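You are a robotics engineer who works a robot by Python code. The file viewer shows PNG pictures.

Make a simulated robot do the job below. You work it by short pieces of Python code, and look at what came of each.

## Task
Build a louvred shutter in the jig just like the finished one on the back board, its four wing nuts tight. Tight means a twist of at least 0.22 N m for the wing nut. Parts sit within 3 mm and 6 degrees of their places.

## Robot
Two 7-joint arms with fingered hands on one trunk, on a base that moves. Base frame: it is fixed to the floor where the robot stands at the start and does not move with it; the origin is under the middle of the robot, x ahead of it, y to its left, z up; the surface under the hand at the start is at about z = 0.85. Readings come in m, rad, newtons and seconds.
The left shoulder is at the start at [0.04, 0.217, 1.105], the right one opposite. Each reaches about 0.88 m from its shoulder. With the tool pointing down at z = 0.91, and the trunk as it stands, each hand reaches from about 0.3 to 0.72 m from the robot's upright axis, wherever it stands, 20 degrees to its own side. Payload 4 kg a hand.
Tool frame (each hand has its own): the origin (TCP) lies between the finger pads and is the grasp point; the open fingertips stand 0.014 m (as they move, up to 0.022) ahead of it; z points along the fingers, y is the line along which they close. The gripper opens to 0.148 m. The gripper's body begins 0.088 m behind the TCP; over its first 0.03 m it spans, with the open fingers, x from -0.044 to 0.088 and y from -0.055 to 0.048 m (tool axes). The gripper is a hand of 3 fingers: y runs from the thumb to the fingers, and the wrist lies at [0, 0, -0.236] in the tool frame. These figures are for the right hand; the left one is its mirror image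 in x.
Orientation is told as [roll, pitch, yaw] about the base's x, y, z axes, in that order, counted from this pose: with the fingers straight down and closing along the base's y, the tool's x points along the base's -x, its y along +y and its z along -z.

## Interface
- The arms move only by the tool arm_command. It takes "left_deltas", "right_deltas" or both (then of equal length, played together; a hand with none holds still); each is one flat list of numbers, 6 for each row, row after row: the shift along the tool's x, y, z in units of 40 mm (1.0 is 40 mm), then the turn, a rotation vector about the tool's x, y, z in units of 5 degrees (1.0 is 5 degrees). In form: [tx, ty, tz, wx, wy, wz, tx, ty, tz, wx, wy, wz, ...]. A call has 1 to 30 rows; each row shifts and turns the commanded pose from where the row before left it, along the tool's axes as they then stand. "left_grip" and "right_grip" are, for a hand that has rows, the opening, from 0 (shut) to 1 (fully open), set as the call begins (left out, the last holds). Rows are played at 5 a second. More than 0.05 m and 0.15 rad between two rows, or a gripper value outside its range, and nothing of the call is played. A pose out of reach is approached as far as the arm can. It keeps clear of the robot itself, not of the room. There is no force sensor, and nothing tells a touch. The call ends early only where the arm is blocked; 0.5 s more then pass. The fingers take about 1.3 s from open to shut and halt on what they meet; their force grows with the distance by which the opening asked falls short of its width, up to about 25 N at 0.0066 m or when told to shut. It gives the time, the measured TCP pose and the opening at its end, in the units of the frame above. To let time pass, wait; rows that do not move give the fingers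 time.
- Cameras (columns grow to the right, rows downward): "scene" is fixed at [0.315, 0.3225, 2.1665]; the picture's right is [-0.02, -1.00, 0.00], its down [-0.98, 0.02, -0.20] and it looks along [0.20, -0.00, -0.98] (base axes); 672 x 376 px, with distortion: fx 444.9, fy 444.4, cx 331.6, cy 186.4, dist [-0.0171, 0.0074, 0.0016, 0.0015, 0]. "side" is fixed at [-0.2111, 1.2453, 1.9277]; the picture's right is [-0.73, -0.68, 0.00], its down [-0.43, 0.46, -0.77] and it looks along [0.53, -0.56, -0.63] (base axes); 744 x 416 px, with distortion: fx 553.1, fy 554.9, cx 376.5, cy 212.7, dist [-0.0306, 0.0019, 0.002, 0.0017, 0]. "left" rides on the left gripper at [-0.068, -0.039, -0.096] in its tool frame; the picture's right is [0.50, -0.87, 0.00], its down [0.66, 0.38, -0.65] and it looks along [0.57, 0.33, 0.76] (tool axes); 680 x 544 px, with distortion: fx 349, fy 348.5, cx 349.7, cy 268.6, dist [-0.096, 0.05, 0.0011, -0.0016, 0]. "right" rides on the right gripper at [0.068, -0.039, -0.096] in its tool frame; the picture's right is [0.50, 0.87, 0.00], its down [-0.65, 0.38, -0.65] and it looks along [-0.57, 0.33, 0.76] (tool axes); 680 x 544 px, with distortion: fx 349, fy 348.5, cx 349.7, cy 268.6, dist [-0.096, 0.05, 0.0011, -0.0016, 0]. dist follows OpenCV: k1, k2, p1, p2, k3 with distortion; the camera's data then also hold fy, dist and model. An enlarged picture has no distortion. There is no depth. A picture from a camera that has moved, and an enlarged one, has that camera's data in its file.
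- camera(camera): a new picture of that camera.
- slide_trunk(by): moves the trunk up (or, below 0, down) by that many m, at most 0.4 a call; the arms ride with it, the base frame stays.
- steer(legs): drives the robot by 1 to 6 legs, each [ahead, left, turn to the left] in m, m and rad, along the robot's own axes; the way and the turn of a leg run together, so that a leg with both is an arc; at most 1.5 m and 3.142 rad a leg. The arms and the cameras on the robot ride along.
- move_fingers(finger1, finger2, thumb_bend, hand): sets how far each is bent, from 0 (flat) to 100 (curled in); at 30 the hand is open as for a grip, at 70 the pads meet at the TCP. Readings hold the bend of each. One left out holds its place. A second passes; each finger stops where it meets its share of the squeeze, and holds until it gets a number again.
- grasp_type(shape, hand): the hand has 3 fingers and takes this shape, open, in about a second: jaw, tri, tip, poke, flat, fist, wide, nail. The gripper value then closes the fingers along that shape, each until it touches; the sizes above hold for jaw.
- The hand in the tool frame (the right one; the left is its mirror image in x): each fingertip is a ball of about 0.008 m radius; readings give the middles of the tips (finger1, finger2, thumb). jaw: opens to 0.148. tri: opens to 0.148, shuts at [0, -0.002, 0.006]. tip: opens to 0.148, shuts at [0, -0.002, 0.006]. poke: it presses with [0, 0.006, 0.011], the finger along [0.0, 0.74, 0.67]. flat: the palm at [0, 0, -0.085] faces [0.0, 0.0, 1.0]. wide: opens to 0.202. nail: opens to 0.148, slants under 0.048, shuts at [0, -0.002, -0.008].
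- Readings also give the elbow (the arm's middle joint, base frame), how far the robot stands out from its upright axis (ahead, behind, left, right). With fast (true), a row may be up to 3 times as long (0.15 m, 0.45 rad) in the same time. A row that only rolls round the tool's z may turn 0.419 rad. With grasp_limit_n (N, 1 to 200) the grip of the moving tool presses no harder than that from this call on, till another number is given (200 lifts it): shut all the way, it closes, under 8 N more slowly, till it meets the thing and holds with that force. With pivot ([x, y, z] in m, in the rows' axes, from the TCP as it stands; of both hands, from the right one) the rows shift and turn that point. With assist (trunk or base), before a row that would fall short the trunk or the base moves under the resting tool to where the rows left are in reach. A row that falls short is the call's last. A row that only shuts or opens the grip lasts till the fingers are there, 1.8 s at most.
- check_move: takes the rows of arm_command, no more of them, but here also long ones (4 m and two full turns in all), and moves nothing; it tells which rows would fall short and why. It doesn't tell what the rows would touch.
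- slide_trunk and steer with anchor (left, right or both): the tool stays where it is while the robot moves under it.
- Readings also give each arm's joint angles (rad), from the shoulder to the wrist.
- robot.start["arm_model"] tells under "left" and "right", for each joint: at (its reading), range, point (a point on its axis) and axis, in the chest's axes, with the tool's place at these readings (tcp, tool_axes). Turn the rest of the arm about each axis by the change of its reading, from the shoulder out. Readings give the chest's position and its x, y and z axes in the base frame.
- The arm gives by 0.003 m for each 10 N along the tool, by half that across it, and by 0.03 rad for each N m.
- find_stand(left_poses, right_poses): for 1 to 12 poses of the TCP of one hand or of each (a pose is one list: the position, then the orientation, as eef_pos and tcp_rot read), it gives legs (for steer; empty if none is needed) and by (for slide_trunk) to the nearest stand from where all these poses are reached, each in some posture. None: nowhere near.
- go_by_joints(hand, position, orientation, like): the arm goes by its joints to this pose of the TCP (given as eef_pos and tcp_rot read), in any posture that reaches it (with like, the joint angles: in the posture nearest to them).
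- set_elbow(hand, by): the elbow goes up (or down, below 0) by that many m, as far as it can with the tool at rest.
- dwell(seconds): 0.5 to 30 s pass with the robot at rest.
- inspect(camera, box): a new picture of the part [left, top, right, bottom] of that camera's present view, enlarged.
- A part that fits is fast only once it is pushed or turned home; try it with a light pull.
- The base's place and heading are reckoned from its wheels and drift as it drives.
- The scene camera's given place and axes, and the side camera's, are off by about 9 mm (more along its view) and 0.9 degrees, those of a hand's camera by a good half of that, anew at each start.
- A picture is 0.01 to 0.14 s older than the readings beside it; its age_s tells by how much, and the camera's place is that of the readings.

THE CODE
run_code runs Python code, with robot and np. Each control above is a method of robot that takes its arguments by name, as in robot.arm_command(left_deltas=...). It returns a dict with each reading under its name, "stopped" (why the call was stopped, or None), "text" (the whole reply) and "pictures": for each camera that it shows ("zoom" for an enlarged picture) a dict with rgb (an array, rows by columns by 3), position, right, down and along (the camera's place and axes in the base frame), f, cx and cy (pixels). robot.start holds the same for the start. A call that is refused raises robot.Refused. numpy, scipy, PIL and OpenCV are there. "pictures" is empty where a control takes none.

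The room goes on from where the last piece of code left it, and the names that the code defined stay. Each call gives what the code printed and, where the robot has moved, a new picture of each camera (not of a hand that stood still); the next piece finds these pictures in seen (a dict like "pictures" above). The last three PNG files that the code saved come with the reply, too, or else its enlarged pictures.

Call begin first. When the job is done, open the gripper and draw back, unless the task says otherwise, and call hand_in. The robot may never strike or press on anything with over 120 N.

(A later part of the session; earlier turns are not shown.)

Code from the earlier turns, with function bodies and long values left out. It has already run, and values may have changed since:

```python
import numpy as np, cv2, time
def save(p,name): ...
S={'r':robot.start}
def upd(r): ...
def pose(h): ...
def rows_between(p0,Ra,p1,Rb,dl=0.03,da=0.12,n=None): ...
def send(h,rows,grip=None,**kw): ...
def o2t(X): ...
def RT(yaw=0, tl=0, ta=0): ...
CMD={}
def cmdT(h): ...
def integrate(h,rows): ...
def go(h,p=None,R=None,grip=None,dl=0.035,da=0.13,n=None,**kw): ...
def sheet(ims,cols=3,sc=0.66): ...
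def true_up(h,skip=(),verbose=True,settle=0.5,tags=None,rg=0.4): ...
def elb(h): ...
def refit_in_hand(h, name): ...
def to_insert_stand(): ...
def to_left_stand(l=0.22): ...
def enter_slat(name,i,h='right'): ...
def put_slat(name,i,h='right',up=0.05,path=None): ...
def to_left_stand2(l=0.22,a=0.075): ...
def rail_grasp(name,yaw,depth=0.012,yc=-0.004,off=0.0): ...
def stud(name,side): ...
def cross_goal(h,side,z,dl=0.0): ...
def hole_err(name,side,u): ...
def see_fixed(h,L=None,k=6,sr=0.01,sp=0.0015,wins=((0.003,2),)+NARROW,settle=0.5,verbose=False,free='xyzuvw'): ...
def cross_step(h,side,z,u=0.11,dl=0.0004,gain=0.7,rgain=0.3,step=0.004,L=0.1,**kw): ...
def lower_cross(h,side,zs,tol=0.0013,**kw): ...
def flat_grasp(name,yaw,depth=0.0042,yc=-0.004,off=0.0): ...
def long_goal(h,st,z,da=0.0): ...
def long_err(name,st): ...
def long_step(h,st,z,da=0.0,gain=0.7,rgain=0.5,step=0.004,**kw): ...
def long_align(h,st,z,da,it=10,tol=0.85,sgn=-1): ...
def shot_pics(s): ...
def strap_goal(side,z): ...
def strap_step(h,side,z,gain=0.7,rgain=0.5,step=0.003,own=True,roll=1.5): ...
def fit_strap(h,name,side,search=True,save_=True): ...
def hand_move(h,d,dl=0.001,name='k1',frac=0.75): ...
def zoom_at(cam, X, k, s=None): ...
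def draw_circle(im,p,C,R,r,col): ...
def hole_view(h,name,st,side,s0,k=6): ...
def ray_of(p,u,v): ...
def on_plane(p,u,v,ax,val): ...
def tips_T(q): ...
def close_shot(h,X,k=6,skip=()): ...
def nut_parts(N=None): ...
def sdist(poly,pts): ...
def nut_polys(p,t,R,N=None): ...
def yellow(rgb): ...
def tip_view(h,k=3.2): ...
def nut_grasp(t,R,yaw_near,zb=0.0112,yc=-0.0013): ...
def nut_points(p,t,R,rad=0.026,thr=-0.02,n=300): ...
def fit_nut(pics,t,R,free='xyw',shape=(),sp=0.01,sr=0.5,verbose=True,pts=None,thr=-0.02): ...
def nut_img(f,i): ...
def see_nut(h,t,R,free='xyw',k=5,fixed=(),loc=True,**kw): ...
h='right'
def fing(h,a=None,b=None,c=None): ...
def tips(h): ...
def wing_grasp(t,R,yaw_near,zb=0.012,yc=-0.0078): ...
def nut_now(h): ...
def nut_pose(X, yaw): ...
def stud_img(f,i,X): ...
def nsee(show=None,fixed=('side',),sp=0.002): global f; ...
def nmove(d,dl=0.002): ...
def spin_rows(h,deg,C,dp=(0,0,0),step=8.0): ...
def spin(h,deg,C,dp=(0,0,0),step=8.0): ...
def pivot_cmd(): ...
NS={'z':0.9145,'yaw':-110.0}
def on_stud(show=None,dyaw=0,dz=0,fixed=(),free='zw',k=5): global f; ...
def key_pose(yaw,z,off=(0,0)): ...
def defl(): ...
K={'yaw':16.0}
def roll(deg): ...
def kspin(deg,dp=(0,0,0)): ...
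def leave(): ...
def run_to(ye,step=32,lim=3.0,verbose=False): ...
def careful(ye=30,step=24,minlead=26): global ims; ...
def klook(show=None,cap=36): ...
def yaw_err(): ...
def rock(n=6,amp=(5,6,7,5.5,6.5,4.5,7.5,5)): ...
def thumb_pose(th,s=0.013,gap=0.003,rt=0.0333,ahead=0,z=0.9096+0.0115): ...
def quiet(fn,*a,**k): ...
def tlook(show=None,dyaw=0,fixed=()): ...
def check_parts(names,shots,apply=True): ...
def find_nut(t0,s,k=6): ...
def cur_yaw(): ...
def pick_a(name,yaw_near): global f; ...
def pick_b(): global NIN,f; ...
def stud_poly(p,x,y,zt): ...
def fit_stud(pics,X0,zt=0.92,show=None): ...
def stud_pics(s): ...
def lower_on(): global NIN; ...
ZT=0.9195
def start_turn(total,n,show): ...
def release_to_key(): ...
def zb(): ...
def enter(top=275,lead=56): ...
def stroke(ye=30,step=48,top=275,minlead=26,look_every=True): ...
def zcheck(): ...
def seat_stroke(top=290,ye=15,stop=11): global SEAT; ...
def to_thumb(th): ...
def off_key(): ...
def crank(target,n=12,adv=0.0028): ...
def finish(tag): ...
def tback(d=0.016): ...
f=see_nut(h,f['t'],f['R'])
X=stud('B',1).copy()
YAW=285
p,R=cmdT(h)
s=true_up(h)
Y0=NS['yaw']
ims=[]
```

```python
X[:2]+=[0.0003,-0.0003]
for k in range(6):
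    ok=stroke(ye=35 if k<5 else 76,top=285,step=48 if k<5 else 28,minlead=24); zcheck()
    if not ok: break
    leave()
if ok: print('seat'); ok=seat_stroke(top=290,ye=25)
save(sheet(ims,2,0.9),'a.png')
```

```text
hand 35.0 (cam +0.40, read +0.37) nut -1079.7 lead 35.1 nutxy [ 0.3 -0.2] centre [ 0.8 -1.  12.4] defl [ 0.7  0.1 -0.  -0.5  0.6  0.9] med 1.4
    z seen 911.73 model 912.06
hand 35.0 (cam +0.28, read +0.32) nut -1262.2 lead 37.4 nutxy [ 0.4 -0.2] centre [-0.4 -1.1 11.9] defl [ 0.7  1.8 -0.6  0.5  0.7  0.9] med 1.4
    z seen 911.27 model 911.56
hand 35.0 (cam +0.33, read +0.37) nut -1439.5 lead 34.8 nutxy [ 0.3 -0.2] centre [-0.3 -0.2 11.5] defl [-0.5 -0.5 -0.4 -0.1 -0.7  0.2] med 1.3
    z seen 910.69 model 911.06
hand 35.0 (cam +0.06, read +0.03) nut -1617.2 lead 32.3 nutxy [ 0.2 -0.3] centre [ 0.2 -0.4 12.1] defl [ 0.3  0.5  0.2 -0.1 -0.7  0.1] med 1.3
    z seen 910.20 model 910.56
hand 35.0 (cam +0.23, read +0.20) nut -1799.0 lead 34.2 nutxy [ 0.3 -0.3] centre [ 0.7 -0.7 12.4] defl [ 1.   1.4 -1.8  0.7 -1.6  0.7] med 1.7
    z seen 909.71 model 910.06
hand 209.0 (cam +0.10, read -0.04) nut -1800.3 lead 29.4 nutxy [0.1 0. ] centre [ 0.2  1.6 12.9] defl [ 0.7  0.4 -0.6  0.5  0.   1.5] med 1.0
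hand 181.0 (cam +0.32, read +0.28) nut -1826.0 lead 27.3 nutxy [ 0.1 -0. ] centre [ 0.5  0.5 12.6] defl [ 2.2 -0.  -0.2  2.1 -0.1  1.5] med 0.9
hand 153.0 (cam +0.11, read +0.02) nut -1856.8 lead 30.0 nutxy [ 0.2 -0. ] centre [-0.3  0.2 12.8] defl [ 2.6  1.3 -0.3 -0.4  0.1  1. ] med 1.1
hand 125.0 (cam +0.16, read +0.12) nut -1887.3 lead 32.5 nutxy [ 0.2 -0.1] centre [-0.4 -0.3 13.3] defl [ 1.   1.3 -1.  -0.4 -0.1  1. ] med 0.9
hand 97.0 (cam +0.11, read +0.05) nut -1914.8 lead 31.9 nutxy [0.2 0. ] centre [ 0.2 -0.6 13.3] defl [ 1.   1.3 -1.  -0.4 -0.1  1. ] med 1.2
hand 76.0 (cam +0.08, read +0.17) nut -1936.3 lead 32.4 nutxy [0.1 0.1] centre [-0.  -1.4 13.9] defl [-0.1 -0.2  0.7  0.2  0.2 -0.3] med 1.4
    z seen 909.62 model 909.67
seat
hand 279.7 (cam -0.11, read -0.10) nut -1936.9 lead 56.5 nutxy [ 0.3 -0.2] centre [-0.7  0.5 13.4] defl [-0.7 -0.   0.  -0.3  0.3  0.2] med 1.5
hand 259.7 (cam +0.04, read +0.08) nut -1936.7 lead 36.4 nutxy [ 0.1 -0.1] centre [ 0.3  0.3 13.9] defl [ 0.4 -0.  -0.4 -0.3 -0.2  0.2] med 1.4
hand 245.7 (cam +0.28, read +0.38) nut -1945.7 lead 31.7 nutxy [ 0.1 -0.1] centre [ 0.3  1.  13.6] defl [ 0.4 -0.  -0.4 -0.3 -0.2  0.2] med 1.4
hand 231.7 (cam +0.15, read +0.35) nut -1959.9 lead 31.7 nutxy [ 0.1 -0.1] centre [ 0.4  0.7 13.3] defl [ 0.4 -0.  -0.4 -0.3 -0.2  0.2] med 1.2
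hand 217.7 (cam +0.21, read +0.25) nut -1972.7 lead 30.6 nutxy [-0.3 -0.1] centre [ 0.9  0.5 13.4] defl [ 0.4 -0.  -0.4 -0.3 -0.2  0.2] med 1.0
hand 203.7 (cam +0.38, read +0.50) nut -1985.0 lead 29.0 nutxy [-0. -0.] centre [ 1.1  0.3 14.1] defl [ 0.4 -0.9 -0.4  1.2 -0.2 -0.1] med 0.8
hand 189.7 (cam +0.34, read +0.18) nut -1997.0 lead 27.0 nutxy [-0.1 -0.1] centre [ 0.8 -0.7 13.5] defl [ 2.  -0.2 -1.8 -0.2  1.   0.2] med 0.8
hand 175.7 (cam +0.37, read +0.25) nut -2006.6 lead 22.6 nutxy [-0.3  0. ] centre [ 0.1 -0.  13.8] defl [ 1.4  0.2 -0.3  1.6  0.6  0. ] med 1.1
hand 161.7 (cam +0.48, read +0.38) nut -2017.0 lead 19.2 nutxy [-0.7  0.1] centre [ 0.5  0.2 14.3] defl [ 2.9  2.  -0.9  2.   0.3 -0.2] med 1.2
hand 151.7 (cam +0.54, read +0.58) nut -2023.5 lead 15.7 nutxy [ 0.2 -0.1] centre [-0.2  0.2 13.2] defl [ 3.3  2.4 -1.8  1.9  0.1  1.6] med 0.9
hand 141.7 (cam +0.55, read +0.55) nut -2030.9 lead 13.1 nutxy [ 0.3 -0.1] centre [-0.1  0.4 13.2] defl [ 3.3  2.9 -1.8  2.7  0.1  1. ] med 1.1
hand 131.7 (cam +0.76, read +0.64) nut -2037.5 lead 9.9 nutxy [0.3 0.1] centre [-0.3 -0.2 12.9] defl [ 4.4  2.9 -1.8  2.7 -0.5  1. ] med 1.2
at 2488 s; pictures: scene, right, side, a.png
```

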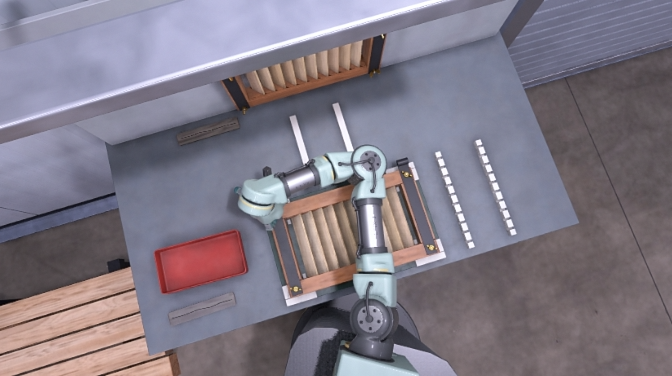

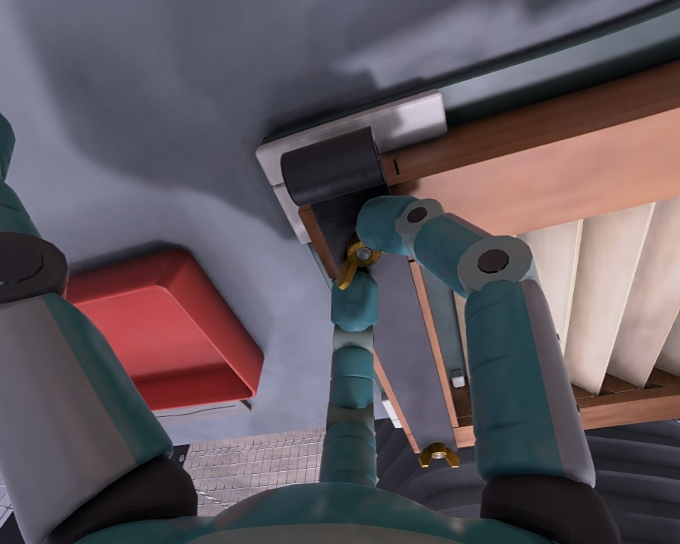

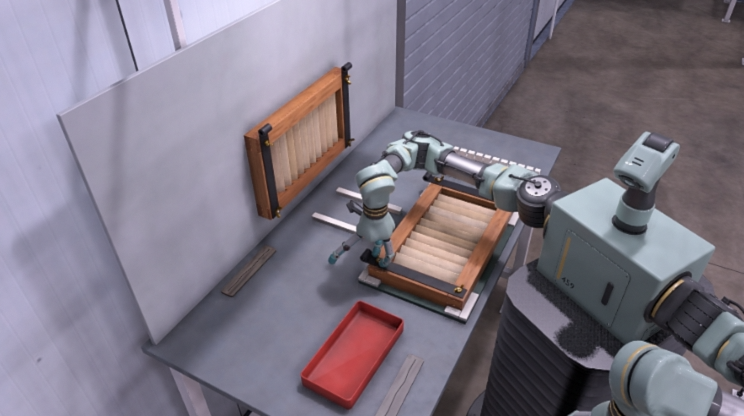

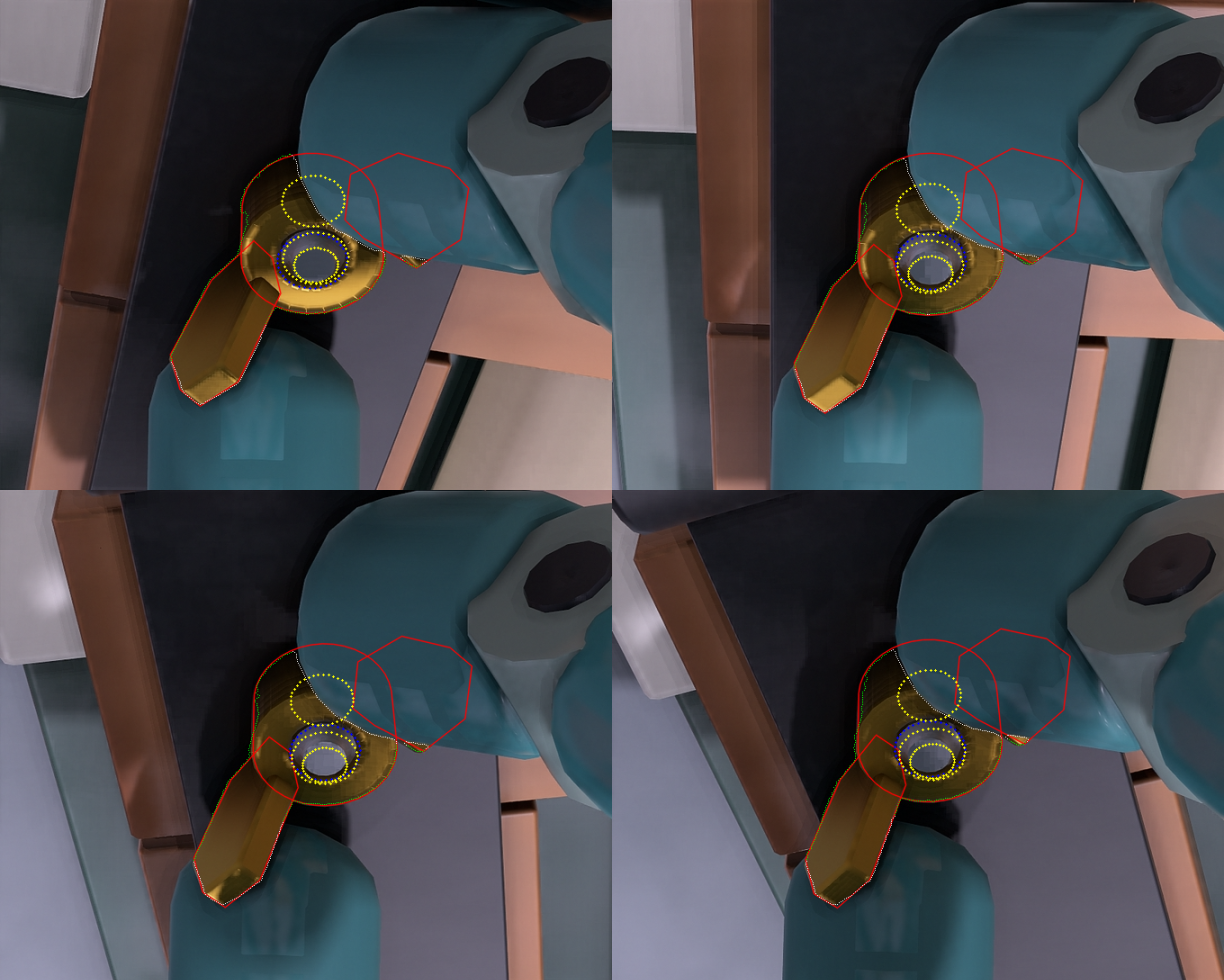

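```python
off_key(); X[:2]=[0.6105,0.1981]
ims=[]; th=NS['yaw']%180; print(th, th-188+360)
go(h,None,RT(K['yaw'])); to_thumb(th)
print(crank(-2106,n=7)); save(sheet(ims,2,0.9),'a.png')
```

```text
122.49584846882863 294.4958484688286
tips [[69.6, 39.8, 5.5], [-68.8, 40.3, 5.9], [0.2, -25.4, 8.5]] [31.0, 31.0, 62.0]
tips [[79.0, 45.9, 0.7], [-78.9, 46.0, 1.2], [-0.6, -20.5, 5.2]] [22.0, 22.0, 63.0]
true-cmd [-1.1  1.1  0.8  1.1 -2.   5.4] n 490 med 0.23 inl 0.71
yaw 294.4958484688286 [1.613, 1.354, -1.429, 2.054, -2.224, 2.142, -2.571]
nut -2037.3 xy [-0.  -0.1] give [-1.   1.1 -0.9] thumb [ -0.6 -20.5   5.2] s,n,z [ 13.2 -10.4  12.9] med 1.0 T~-0.03
nut -2037.7 xy [ 0.  -0.2] give [-1.3 -1.8 -0.1] thumb [ -0.2 -17.7   1.4] s,n,z [14.1 -7.8 15.8] med 1.2 T~0.07
nut -2038.3 xy [ 0.1 -0.2] give [-1.2 -4.3 -0.9] thumb [ -0.9 -18.5   3.1] s,n,z [13.8 -8.5 14.5] med 1.1 T~0.14
nut -2045.7 xy [-0. -0.] give [-0.6 -5.8 -1.5] thumb [  0.  -16.8   3.9] s,n,z [14.7 -7.3 13.9] med 1.1 T~0.20
nut -2053.9 xy [ 0.2 -0.1] give [-0.5 -5.7 -2.3] thumb [ -0.4 -17.4   3.7] s,n,z [13.7 -7.2 14.4] med 1.1 T~0.18
nut -2062.8 xy [0.3 0. ] give [-0.5 -4.6 -1.7] thumb [  0.  -19.8   4.4] s,n,z [14.1 -8.2 12.6] med 1.0 T~0.15
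nut -2067.9 xy [0.2 0. ] give [-0.1 -4.4 -1.4] thumb [ -0.4 -21.    4. ] s,n,z [14.1 -7.6 13. ] med 1.1 T~0.14
nut -2077.9 xy [ 0.2 -0. ] give [ 0.  -5.7 -1.6] thumb [ -0.1 -20.2   4. ] s,n,z [13.8 -7.7 12.8] med 0.9 T~0.18
None
at 2511 s; pictures: scene, right, side, a.png
```

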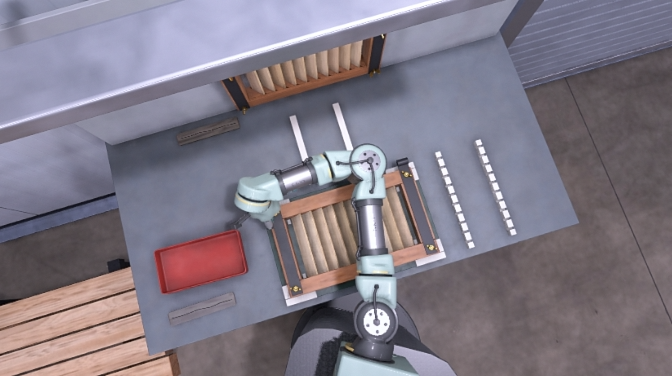

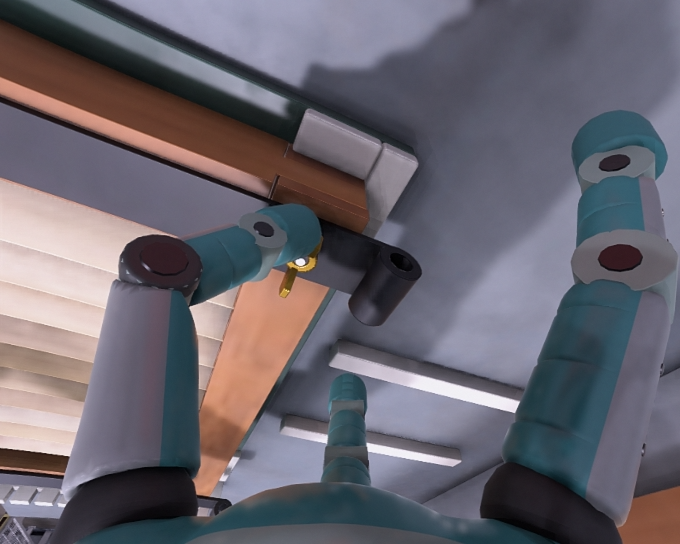

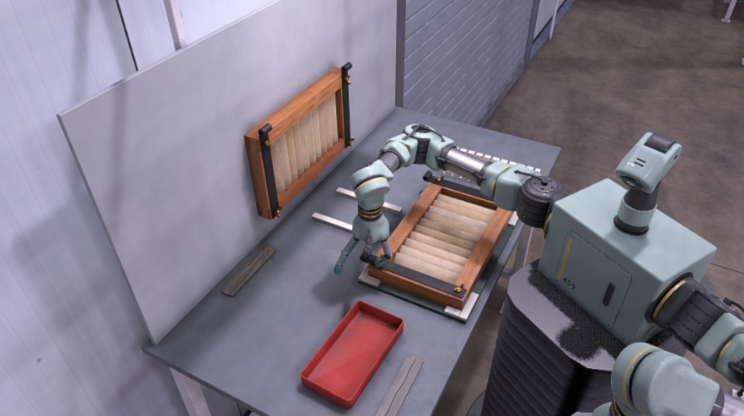

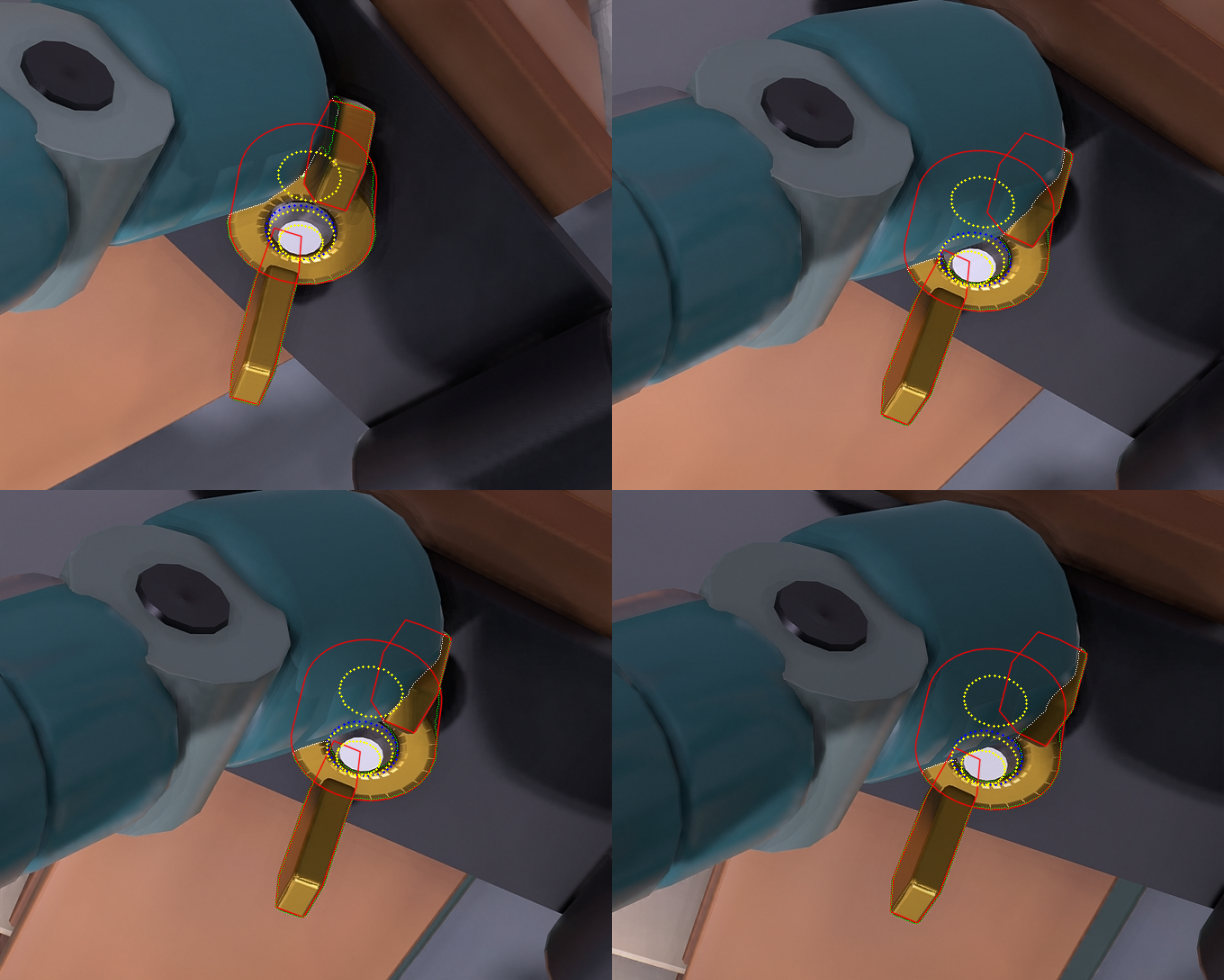

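```python
print(crank(-2112,n=8)); save(sheet(ims,2,0.9),'a.png')
```

```text
nut -2083.0 xy [0.3 0.1] give [ 0.  -7.3 -1.8] thumb [ -0.5 -20.    4.3] s,n,z [13.7 -7.6 12.9] med 1.2 T~0.23
nut -2087.2 xy [0.2 0.1] give [-0.8 -7.6 -2. ] thumb [  0.3 -21.4   5. ] s,n,z [14.7 -7.5 12.3] med 1.1 T~0.26
nut -2091.6 xy [0.2 0. ] give [-0.5 -7.4 -3.1] thumb [ -0.3 -23.    6.6] s,n,z [13.9 -7.2 12.3] med 1.1 T~0.24
nut -2093.1 xy [ 0.1 -0. ] give [-0.7 -7.5 -3.2] thumb [  0.7 -25.9   6.4] s,n,z [15.7 -7.7 13.2] med 1.3 T~0.27
nut -2095.6 xy [ 0.2 -0. ] give [-0.4 -8.3 -4.7] thumb [ -0.1 -27.1   8.3] s,n,z [14.5 -7.6 12.3] med 1.2 T~0.28
thumb yields
at 2518 s; pictures: scene, right, side, a.png
```

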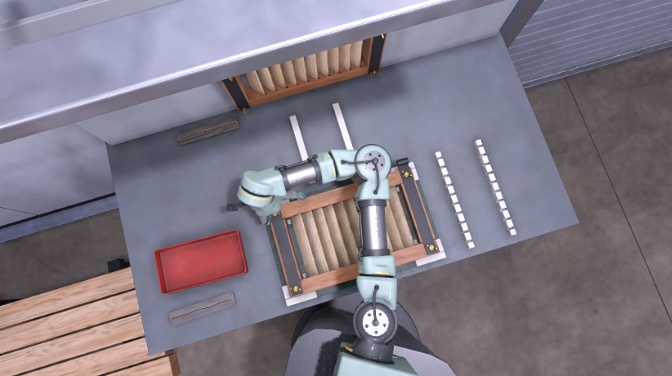

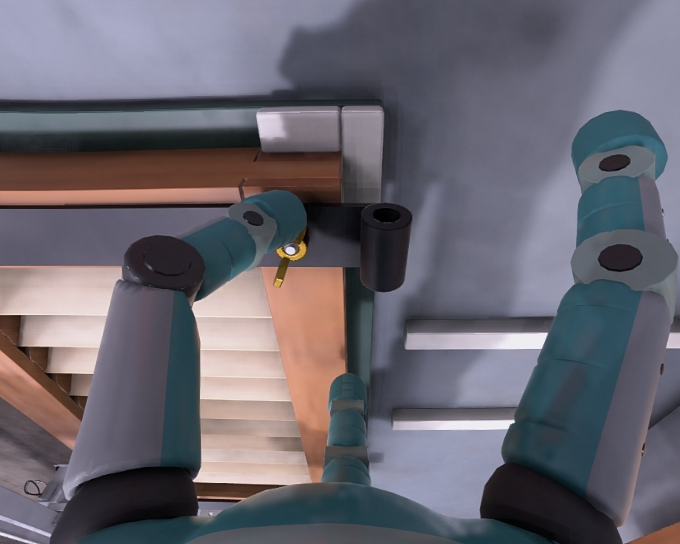

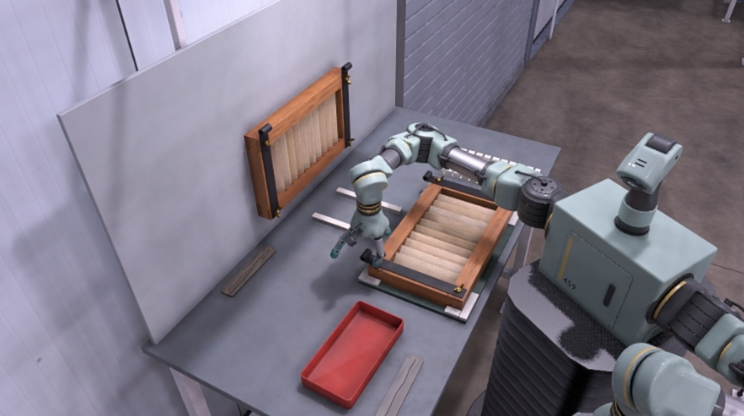

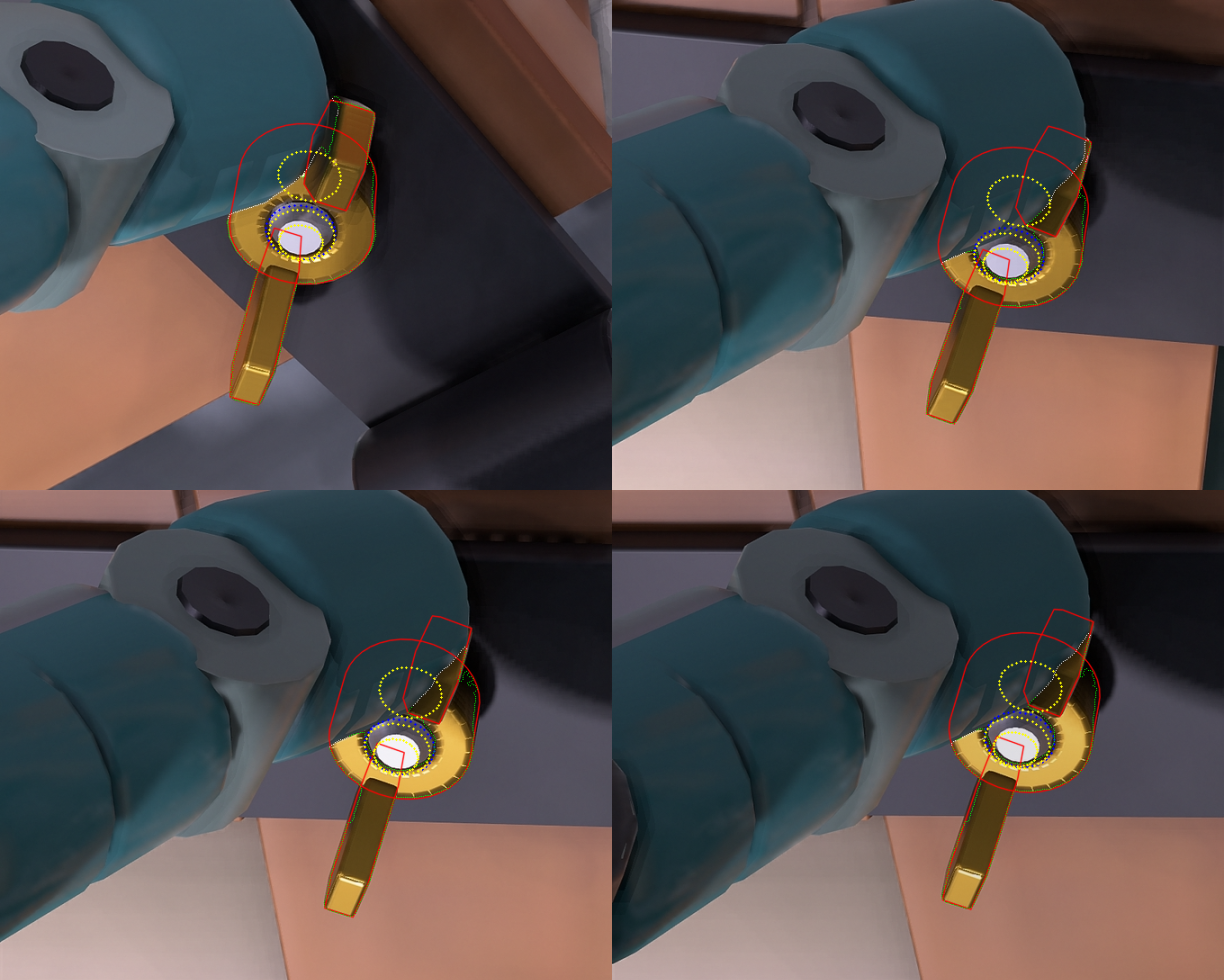

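```python
def snap():
    r=S['r']; return dict(q=np.array(r[h+'_joint angles']),cp=np.array(r['chest position']),ca=np.array(r['chest axes']),p=np.array(r[h+'_eef_pos']),R=pose(h)[1],cmd=(CMD[h][0].copy(),CMD[h][1].copy()),cam=f['tcp'],cmdT=cmdT(h),th=np.array(r[h+'_fingertips'][2]))
sn=[snap()]
for k in range(5):
    rows=[[0,-0.004/0.04,-0.0004/0.04,0,0,0]]; send(h,rows,None); integrate(h,rows); upd(robot.dwell(seconds=0.7)); tlook(); sn.append(snap())
AM=robot.start['arm_model'][h]; print(type(AM),AM.keys() if hasattr(AM,'keys') else len(AM))
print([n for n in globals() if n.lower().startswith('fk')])
for s_ in sn: print(s_['q'],s_['cp'],s_['ca'][2],s_['p'],np.round(s_['th']*1000,1))
```

```text
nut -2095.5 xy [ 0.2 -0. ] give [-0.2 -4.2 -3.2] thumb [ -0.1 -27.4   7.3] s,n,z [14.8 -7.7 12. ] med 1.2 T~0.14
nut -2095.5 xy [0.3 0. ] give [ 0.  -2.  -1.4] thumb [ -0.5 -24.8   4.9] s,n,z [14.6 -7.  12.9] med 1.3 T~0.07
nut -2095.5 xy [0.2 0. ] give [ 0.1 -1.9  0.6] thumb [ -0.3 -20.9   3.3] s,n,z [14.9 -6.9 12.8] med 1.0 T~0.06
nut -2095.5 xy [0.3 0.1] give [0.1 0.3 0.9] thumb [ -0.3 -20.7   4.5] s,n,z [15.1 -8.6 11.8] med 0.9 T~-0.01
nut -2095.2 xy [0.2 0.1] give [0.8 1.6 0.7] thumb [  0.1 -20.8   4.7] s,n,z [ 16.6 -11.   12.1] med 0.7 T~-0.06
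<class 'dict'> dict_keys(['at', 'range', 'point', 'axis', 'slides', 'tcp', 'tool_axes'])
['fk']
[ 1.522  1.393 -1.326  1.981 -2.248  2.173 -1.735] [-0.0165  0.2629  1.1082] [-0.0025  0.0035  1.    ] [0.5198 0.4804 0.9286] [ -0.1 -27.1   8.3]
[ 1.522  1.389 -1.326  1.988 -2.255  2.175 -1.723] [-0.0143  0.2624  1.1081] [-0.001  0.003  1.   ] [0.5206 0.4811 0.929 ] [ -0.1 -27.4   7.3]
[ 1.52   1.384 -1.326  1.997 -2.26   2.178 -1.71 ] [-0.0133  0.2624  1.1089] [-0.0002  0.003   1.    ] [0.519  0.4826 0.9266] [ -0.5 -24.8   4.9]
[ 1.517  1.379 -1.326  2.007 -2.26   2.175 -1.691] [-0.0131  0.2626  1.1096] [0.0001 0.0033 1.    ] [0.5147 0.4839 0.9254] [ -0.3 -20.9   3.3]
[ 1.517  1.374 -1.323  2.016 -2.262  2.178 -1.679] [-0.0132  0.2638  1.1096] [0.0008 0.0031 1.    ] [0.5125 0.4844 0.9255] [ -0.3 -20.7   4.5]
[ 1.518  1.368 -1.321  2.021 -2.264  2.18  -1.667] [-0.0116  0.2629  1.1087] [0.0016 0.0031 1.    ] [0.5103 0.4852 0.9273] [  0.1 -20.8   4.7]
at 2526 s; pictures: scene, right, left, side, 10284_zoom.png, 10285_zoom.png, 10286_zoom.png
```

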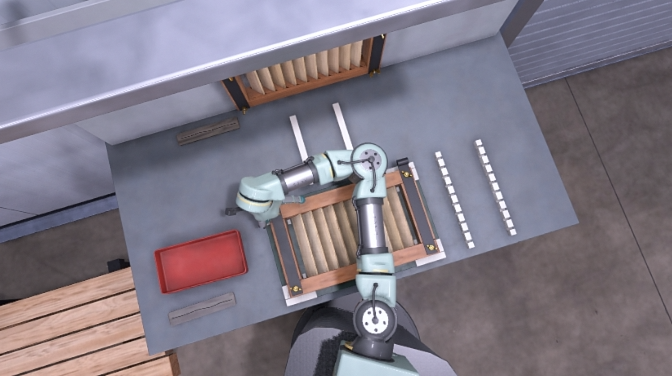

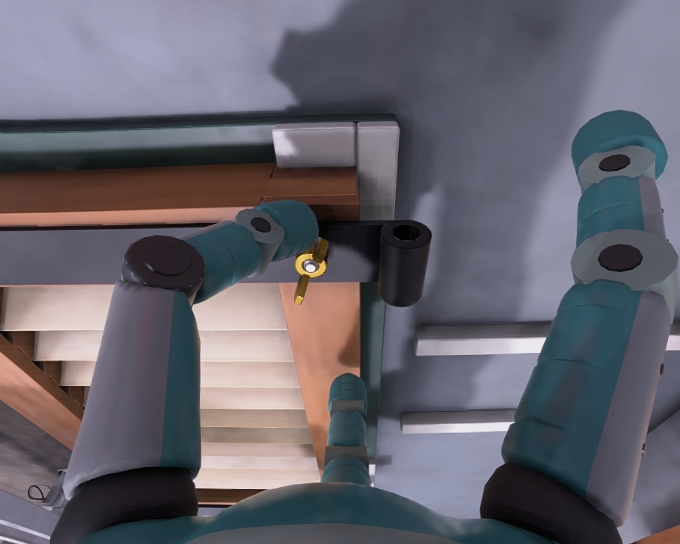

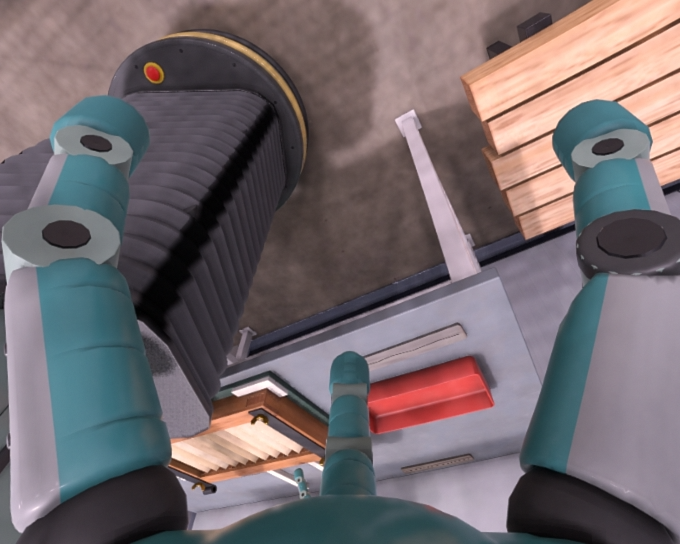

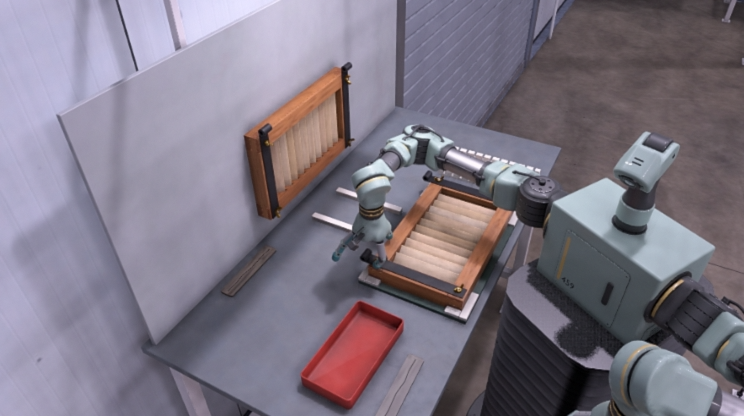

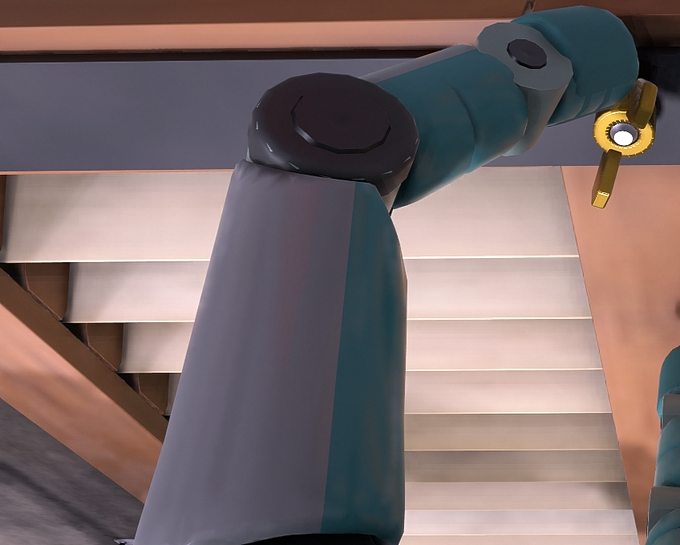

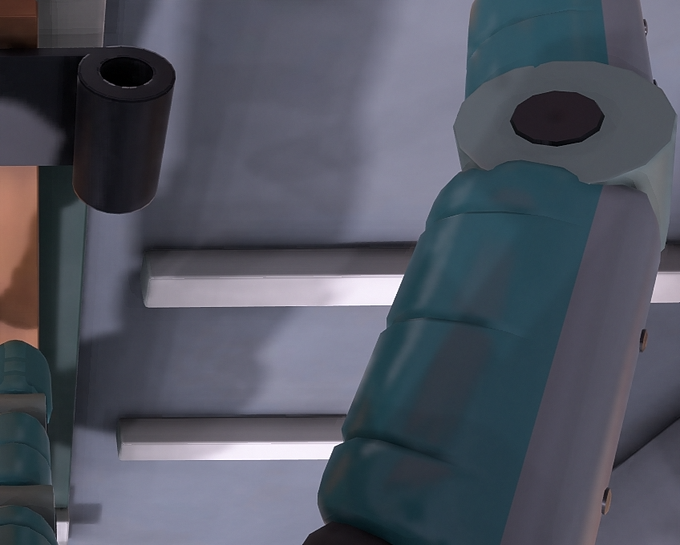

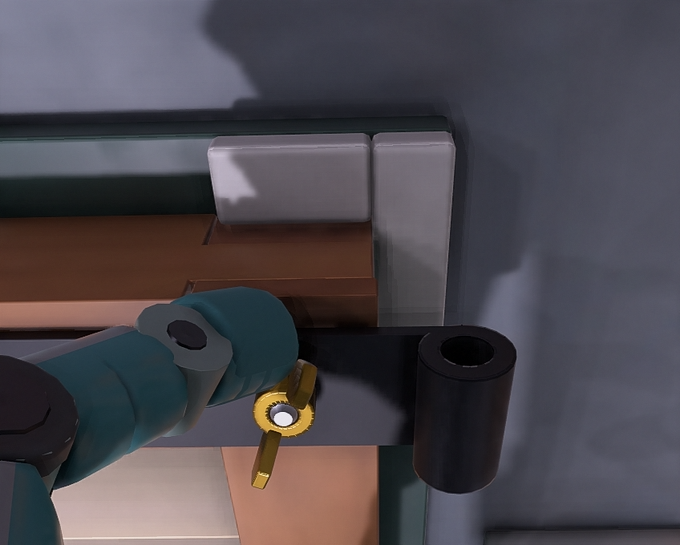

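```python
import inspect as _ins
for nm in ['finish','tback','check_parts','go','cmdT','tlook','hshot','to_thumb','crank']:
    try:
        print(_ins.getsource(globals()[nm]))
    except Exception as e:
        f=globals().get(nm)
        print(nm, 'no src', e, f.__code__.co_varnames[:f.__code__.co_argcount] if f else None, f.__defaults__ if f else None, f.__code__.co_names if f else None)
print(cmdT('right'))
print(NS, X)
```

```text
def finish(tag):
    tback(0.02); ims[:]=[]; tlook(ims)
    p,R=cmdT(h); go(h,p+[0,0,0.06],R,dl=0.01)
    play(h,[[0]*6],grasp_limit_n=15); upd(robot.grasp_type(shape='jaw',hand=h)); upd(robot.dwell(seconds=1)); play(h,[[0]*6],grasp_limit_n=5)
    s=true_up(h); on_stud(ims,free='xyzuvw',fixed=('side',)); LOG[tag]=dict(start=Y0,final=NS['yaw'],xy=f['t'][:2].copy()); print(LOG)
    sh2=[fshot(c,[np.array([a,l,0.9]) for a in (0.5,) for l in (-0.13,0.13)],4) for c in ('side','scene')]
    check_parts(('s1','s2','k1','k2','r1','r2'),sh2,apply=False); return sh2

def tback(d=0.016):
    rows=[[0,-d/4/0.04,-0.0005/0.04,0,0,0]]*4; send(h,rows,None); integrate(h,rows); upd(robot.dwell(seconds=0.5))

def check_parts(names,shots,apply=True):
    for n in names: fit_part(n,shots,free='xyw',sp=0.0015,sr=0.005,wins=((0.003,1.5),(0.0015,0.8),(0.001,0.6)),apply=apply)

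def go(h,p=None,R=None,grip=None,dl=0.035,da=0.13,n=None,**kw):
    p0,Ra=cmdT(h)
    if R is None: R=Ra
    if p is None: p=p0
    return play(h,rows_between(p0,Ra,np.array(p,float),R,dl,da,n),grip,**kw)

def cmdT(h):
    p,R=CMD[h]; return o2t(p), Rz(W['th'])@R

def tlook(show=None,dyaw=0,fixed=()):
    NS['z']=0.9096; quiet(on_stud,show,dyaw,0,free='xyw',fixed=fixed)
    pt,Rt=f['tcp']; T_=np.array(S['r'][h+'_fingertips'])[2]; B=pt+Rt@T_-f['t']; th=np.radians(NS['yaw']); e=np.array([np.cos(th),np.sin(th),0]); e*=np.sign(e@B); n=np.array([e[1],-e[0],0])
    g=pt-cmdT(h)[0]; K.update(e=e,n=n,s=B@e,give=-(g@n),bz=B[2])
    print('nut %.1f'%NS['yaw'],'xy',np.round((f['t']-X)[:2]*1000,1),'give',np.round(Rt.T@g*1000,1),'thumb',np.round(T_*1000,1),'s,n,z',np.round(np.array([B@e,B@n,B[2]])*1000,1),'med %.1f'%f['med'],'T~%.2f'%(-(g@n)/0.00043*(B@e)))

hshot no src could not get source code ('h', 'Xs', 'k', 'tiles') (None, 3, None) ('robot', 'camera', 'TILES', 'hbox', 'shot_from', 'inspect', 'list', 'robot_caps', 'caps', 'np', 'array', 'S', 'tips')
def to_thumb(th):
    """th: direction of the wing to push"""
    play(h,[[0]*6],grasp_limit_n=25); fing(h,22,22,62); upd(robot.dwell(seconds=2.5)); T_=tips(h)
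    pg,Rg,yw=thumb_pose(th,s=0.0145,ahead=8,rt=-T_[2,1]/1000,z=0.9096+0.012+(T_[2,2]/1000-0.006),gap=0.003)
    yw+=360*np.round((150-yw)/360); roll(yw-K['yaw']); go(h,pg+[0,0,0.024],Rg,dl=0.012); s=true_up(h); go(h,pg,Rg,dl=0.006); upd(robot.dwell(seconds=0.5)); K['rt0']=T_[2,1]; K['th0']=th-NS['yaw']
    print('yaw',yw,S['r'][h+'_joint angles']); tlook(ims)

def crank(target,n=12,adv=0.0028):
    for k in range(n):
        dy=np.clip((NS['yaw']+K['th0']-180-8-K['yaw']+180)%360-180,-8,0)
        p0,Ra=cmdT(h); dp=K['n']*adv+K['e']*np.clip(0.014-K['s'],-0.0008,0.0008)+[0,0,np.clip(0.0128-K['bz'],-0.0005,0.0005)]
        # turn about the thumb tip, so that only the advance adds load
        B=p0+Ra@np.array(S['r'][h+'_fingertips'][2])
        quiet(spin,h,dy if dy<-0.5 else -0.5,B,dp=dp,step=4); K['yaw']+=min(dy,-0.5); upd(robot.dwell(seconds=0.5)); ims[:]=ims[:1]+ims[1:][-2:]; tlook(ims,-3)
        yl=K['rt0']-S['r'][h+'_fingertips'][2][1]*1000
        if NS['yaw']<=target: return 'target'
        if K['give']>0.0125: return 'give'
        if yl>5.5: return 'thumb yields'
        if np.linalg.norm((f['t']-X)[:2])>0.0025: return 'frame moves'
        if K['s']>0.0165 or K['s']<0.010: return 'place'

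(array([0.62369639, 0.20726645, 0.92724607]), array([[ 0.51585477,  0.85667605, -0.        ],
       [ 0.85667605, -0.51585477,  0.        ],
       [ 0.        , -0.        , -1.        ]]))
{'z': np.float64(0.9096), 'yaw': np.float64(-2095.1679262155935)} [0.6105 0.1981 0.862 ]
at 2526 s; pictures: none, as the robot has not moved
```

```python
sh2=finish('B+')
print(cmdT('right'))
```

```text
nut -2095.2 xy [0.2 0.2] give [-0.   1.9  1. ] thumb [  0.1 -20.8   4.7] s,n,z [ 17.7 -30.7  13.8] med 0.6 T~-0.08
true-cmd [ 0.5 -0.   0.8  0.3 -1.4  0.6] n 1549 med 0.14 inl 0.93
nut [610.3 197.6 908.9] [0.9, -0.2, 65.0] n [315, 349] med 0.53 inl 0.93
   in hand [-15.5  12.9  81.2] axis [-0.1  1. ] yaw -6.0
   z 908.90 yaw -2095.0 tcp-cmd [ 0. -0.  0.] q7 -1.742
{'A-': {'start': 11, 'seat': -1800, 'final': -1925}, 'B-': {'start': 12.422465433692738, 'final': np.float64(-1931.8749772070285), 'xy': array([ 0.60968681, -0.19676332])}, 'A+': {'start': -155.06083622053214, 'final': np.float64(-2092.5810552430494), 'xy': array([0.39025286, 0.1980802 ])}, 'B+': {'start': -163.78527372698835, 'final': np.float64(-2095.0031785727474), 'xy': array([0.61030477, 0.19762114])}}
s1 at [0.3892 0.0004 0.9052] [ 0.    0.03 89.86] moved [-0.2  0.1  0.   0.   0.  -0.3] sd [0.1 0.1 0.4] n [137, 132] med 0.21
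s2 at [0.6108 0.0004 0.9053] [ 0.    0.03 89.87] moved [-0.1 -0.4  0.   0.   0.   0.6] sd [0.1 0.2 0.5] n [282, 12] med 0.16
k1 at [0.5012 0.1978 0.9095] [-0.01  0.07 -0.33] moved [-0.6 -0.2  0.   0.   0.  -1.5] sd [0.2 0.  0.7] n [281, 66] med 0.05
k2 at [ 0.4985 -0.1978  0.9094] [-0.33 -0.03 -0.48] moved [-0.1 -0.2  0.   0.   0.  -4. ] sd [0.2 0.1 1. ] n [99, 112] med 0.11
r1 at [0.5004 0.1987 0.8622] [  -0.07    0.08 -179.94] moved [ 0.4 -0.2  0.   0.   0.  -0.3] sd [0.2 0.1 1.1] n [230, 57] med 0.15
r2 at [ 0.4999 -0.1971  0.8625] [  0.07  -0.1  179.85] moved [ 0.   0.   0.   0.   0.  -1.8] sd [0.3 0.1 1.7] n [39, 61] med 0.05
(array([0.6070879 , 0.21756649, 0.99007075]), array([[ 0.51564704,  0.85680092,  0.00055887],
       [ 0.85680101, -0.51564718,  0.0001234 ],
       [ 0.00039391,  0.00041521, -0.99999984]]))
at 2533 s; pictures: scene, right, side, 10320_zoom.png, 10321_zoom.png, 10322_zoom.png
```

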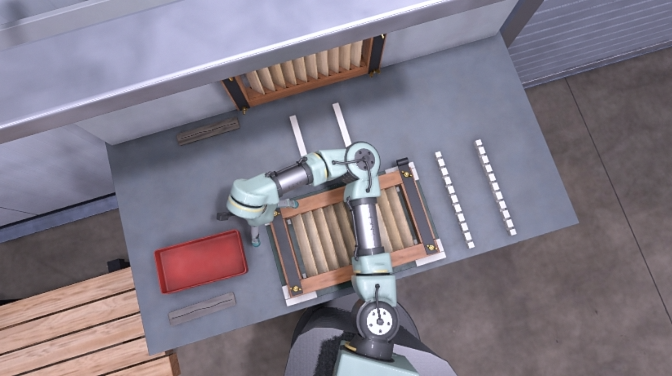

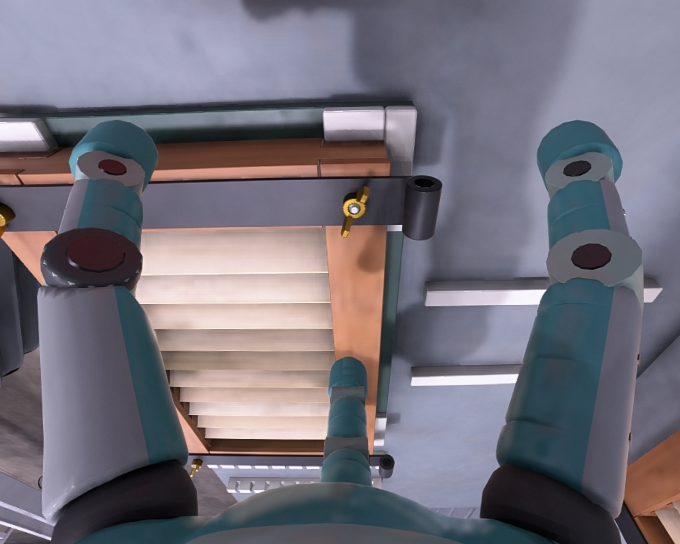

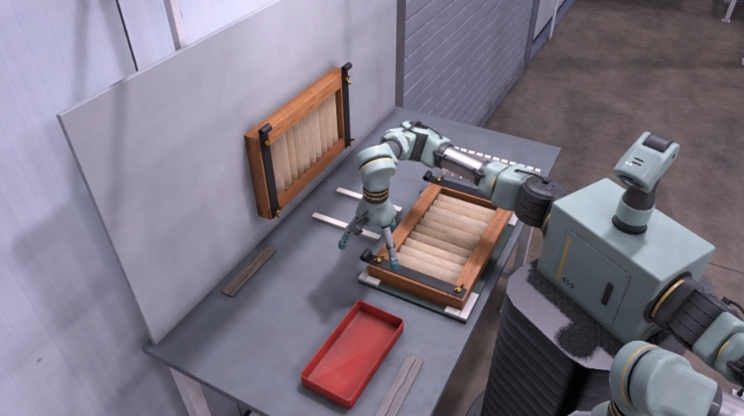

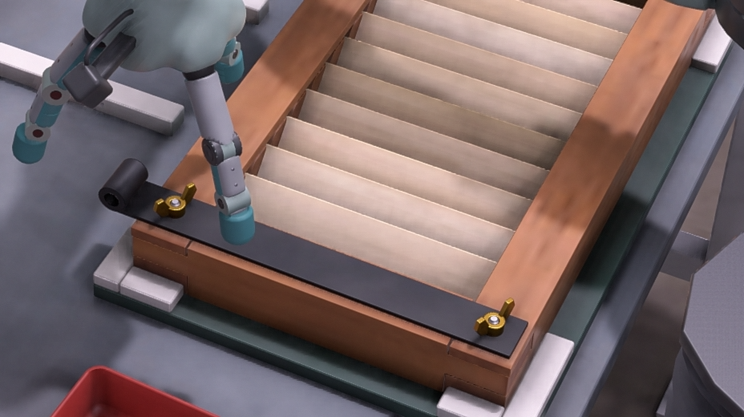

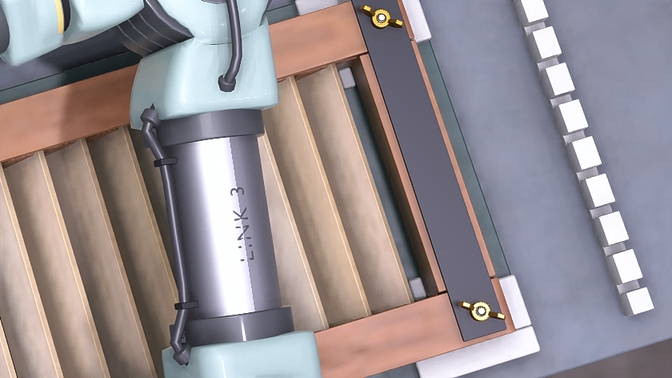

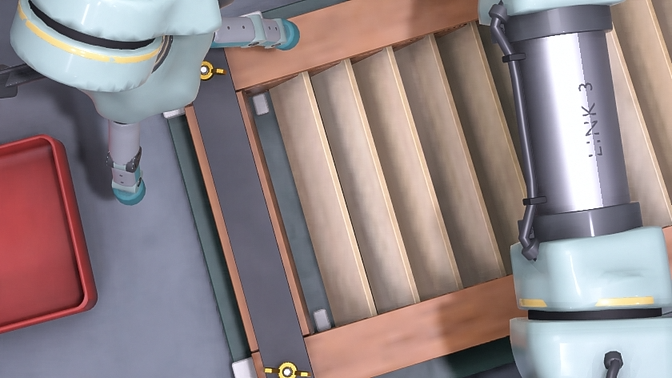

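```python
p,R=cmdT(h)
go(h,np.array([p[0],p[1],1.10]),R,dl=0.02)
print(cmdT(h)[0], S['r']['right_joint angles'], S['r'].get('right_elbow'), S['r'].get('stopped'))
p,R=cmdT(h)
rows=rows_between(p,R,np.array([0.42,0.50,1.12]),R,0.03,0.13,None)
print(len(rows))
r=robot.check_move(right_deltas=list(np.array(rows,float).ravel()))
print(r['text'])
print({k:v for k,v in S['r'].items() if 'left' in k and ('pos' in k or 'elbow' in k)})
print(o2t(CMD['left'][0]))
```

```text
[0.6070879  0.21756649 1.1       ] [2.283, 1.192, -1.726, 1.833, -2.26, 2.625, -1.943] [0.5558, 0.2435, 1.2147] None
12
every row is in reach
right fingertips at the last pose, as now bent (base frame): [[0.311, 0.781, 1.113], [0.265, 0.647, 1.112], [0.172, 0.754, 1.113]]
{'left_eef_pos': [-0.1654, 0.7485, 1.1013], 'left_elbow': [-0.41, 0.6315, 1.2575]}
[0.0190388  0.60500039 1.10151848]
at 2534 s; pictures: scene, right, side
```

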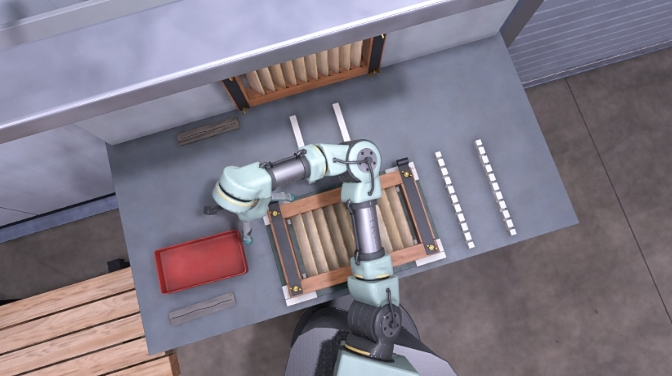

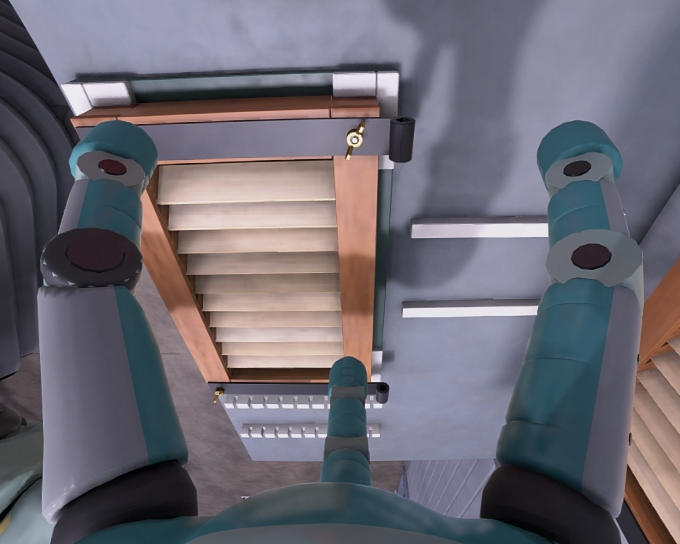

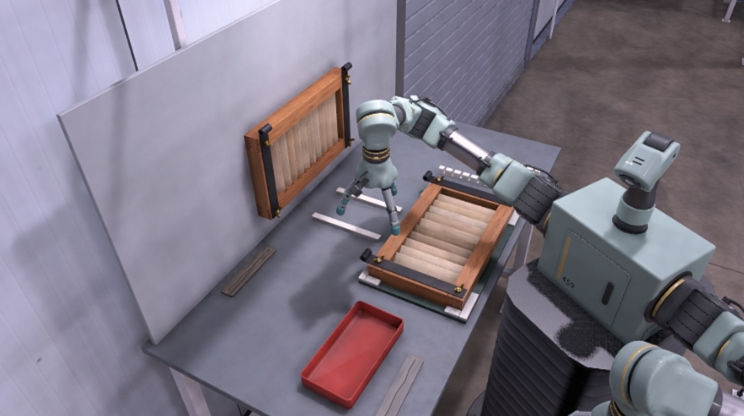

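```python
p,R=cmdT(h)
go(h,np.array([0.40,0.52,1.12]),R,dl=0.025)
print(cmdT(h)[0], S['r']['right_joint angles'], S['r'].get('right_elbow'), S['r'].get('stopped'))
robot.dwell(seconds=1)
a=robot.inspect(camera='side',box=[230,55,400,225])
b=robot.inspect(camera='side',box=[350,160,530,330])
c=robot.inspect(camera='scene',box=[250,150,460,315])
```

```text
[0.4  0.52 1.12] [2.026, 0.258, -1.539, 1.192, -2.101, 2.37, -1.456] [0.3679, 0.5154, 1.265] None
at 2540 s; pictures: scene, right, side, 10329_zoom.png, 10330_zoom.png, 10331_zoom.png
```

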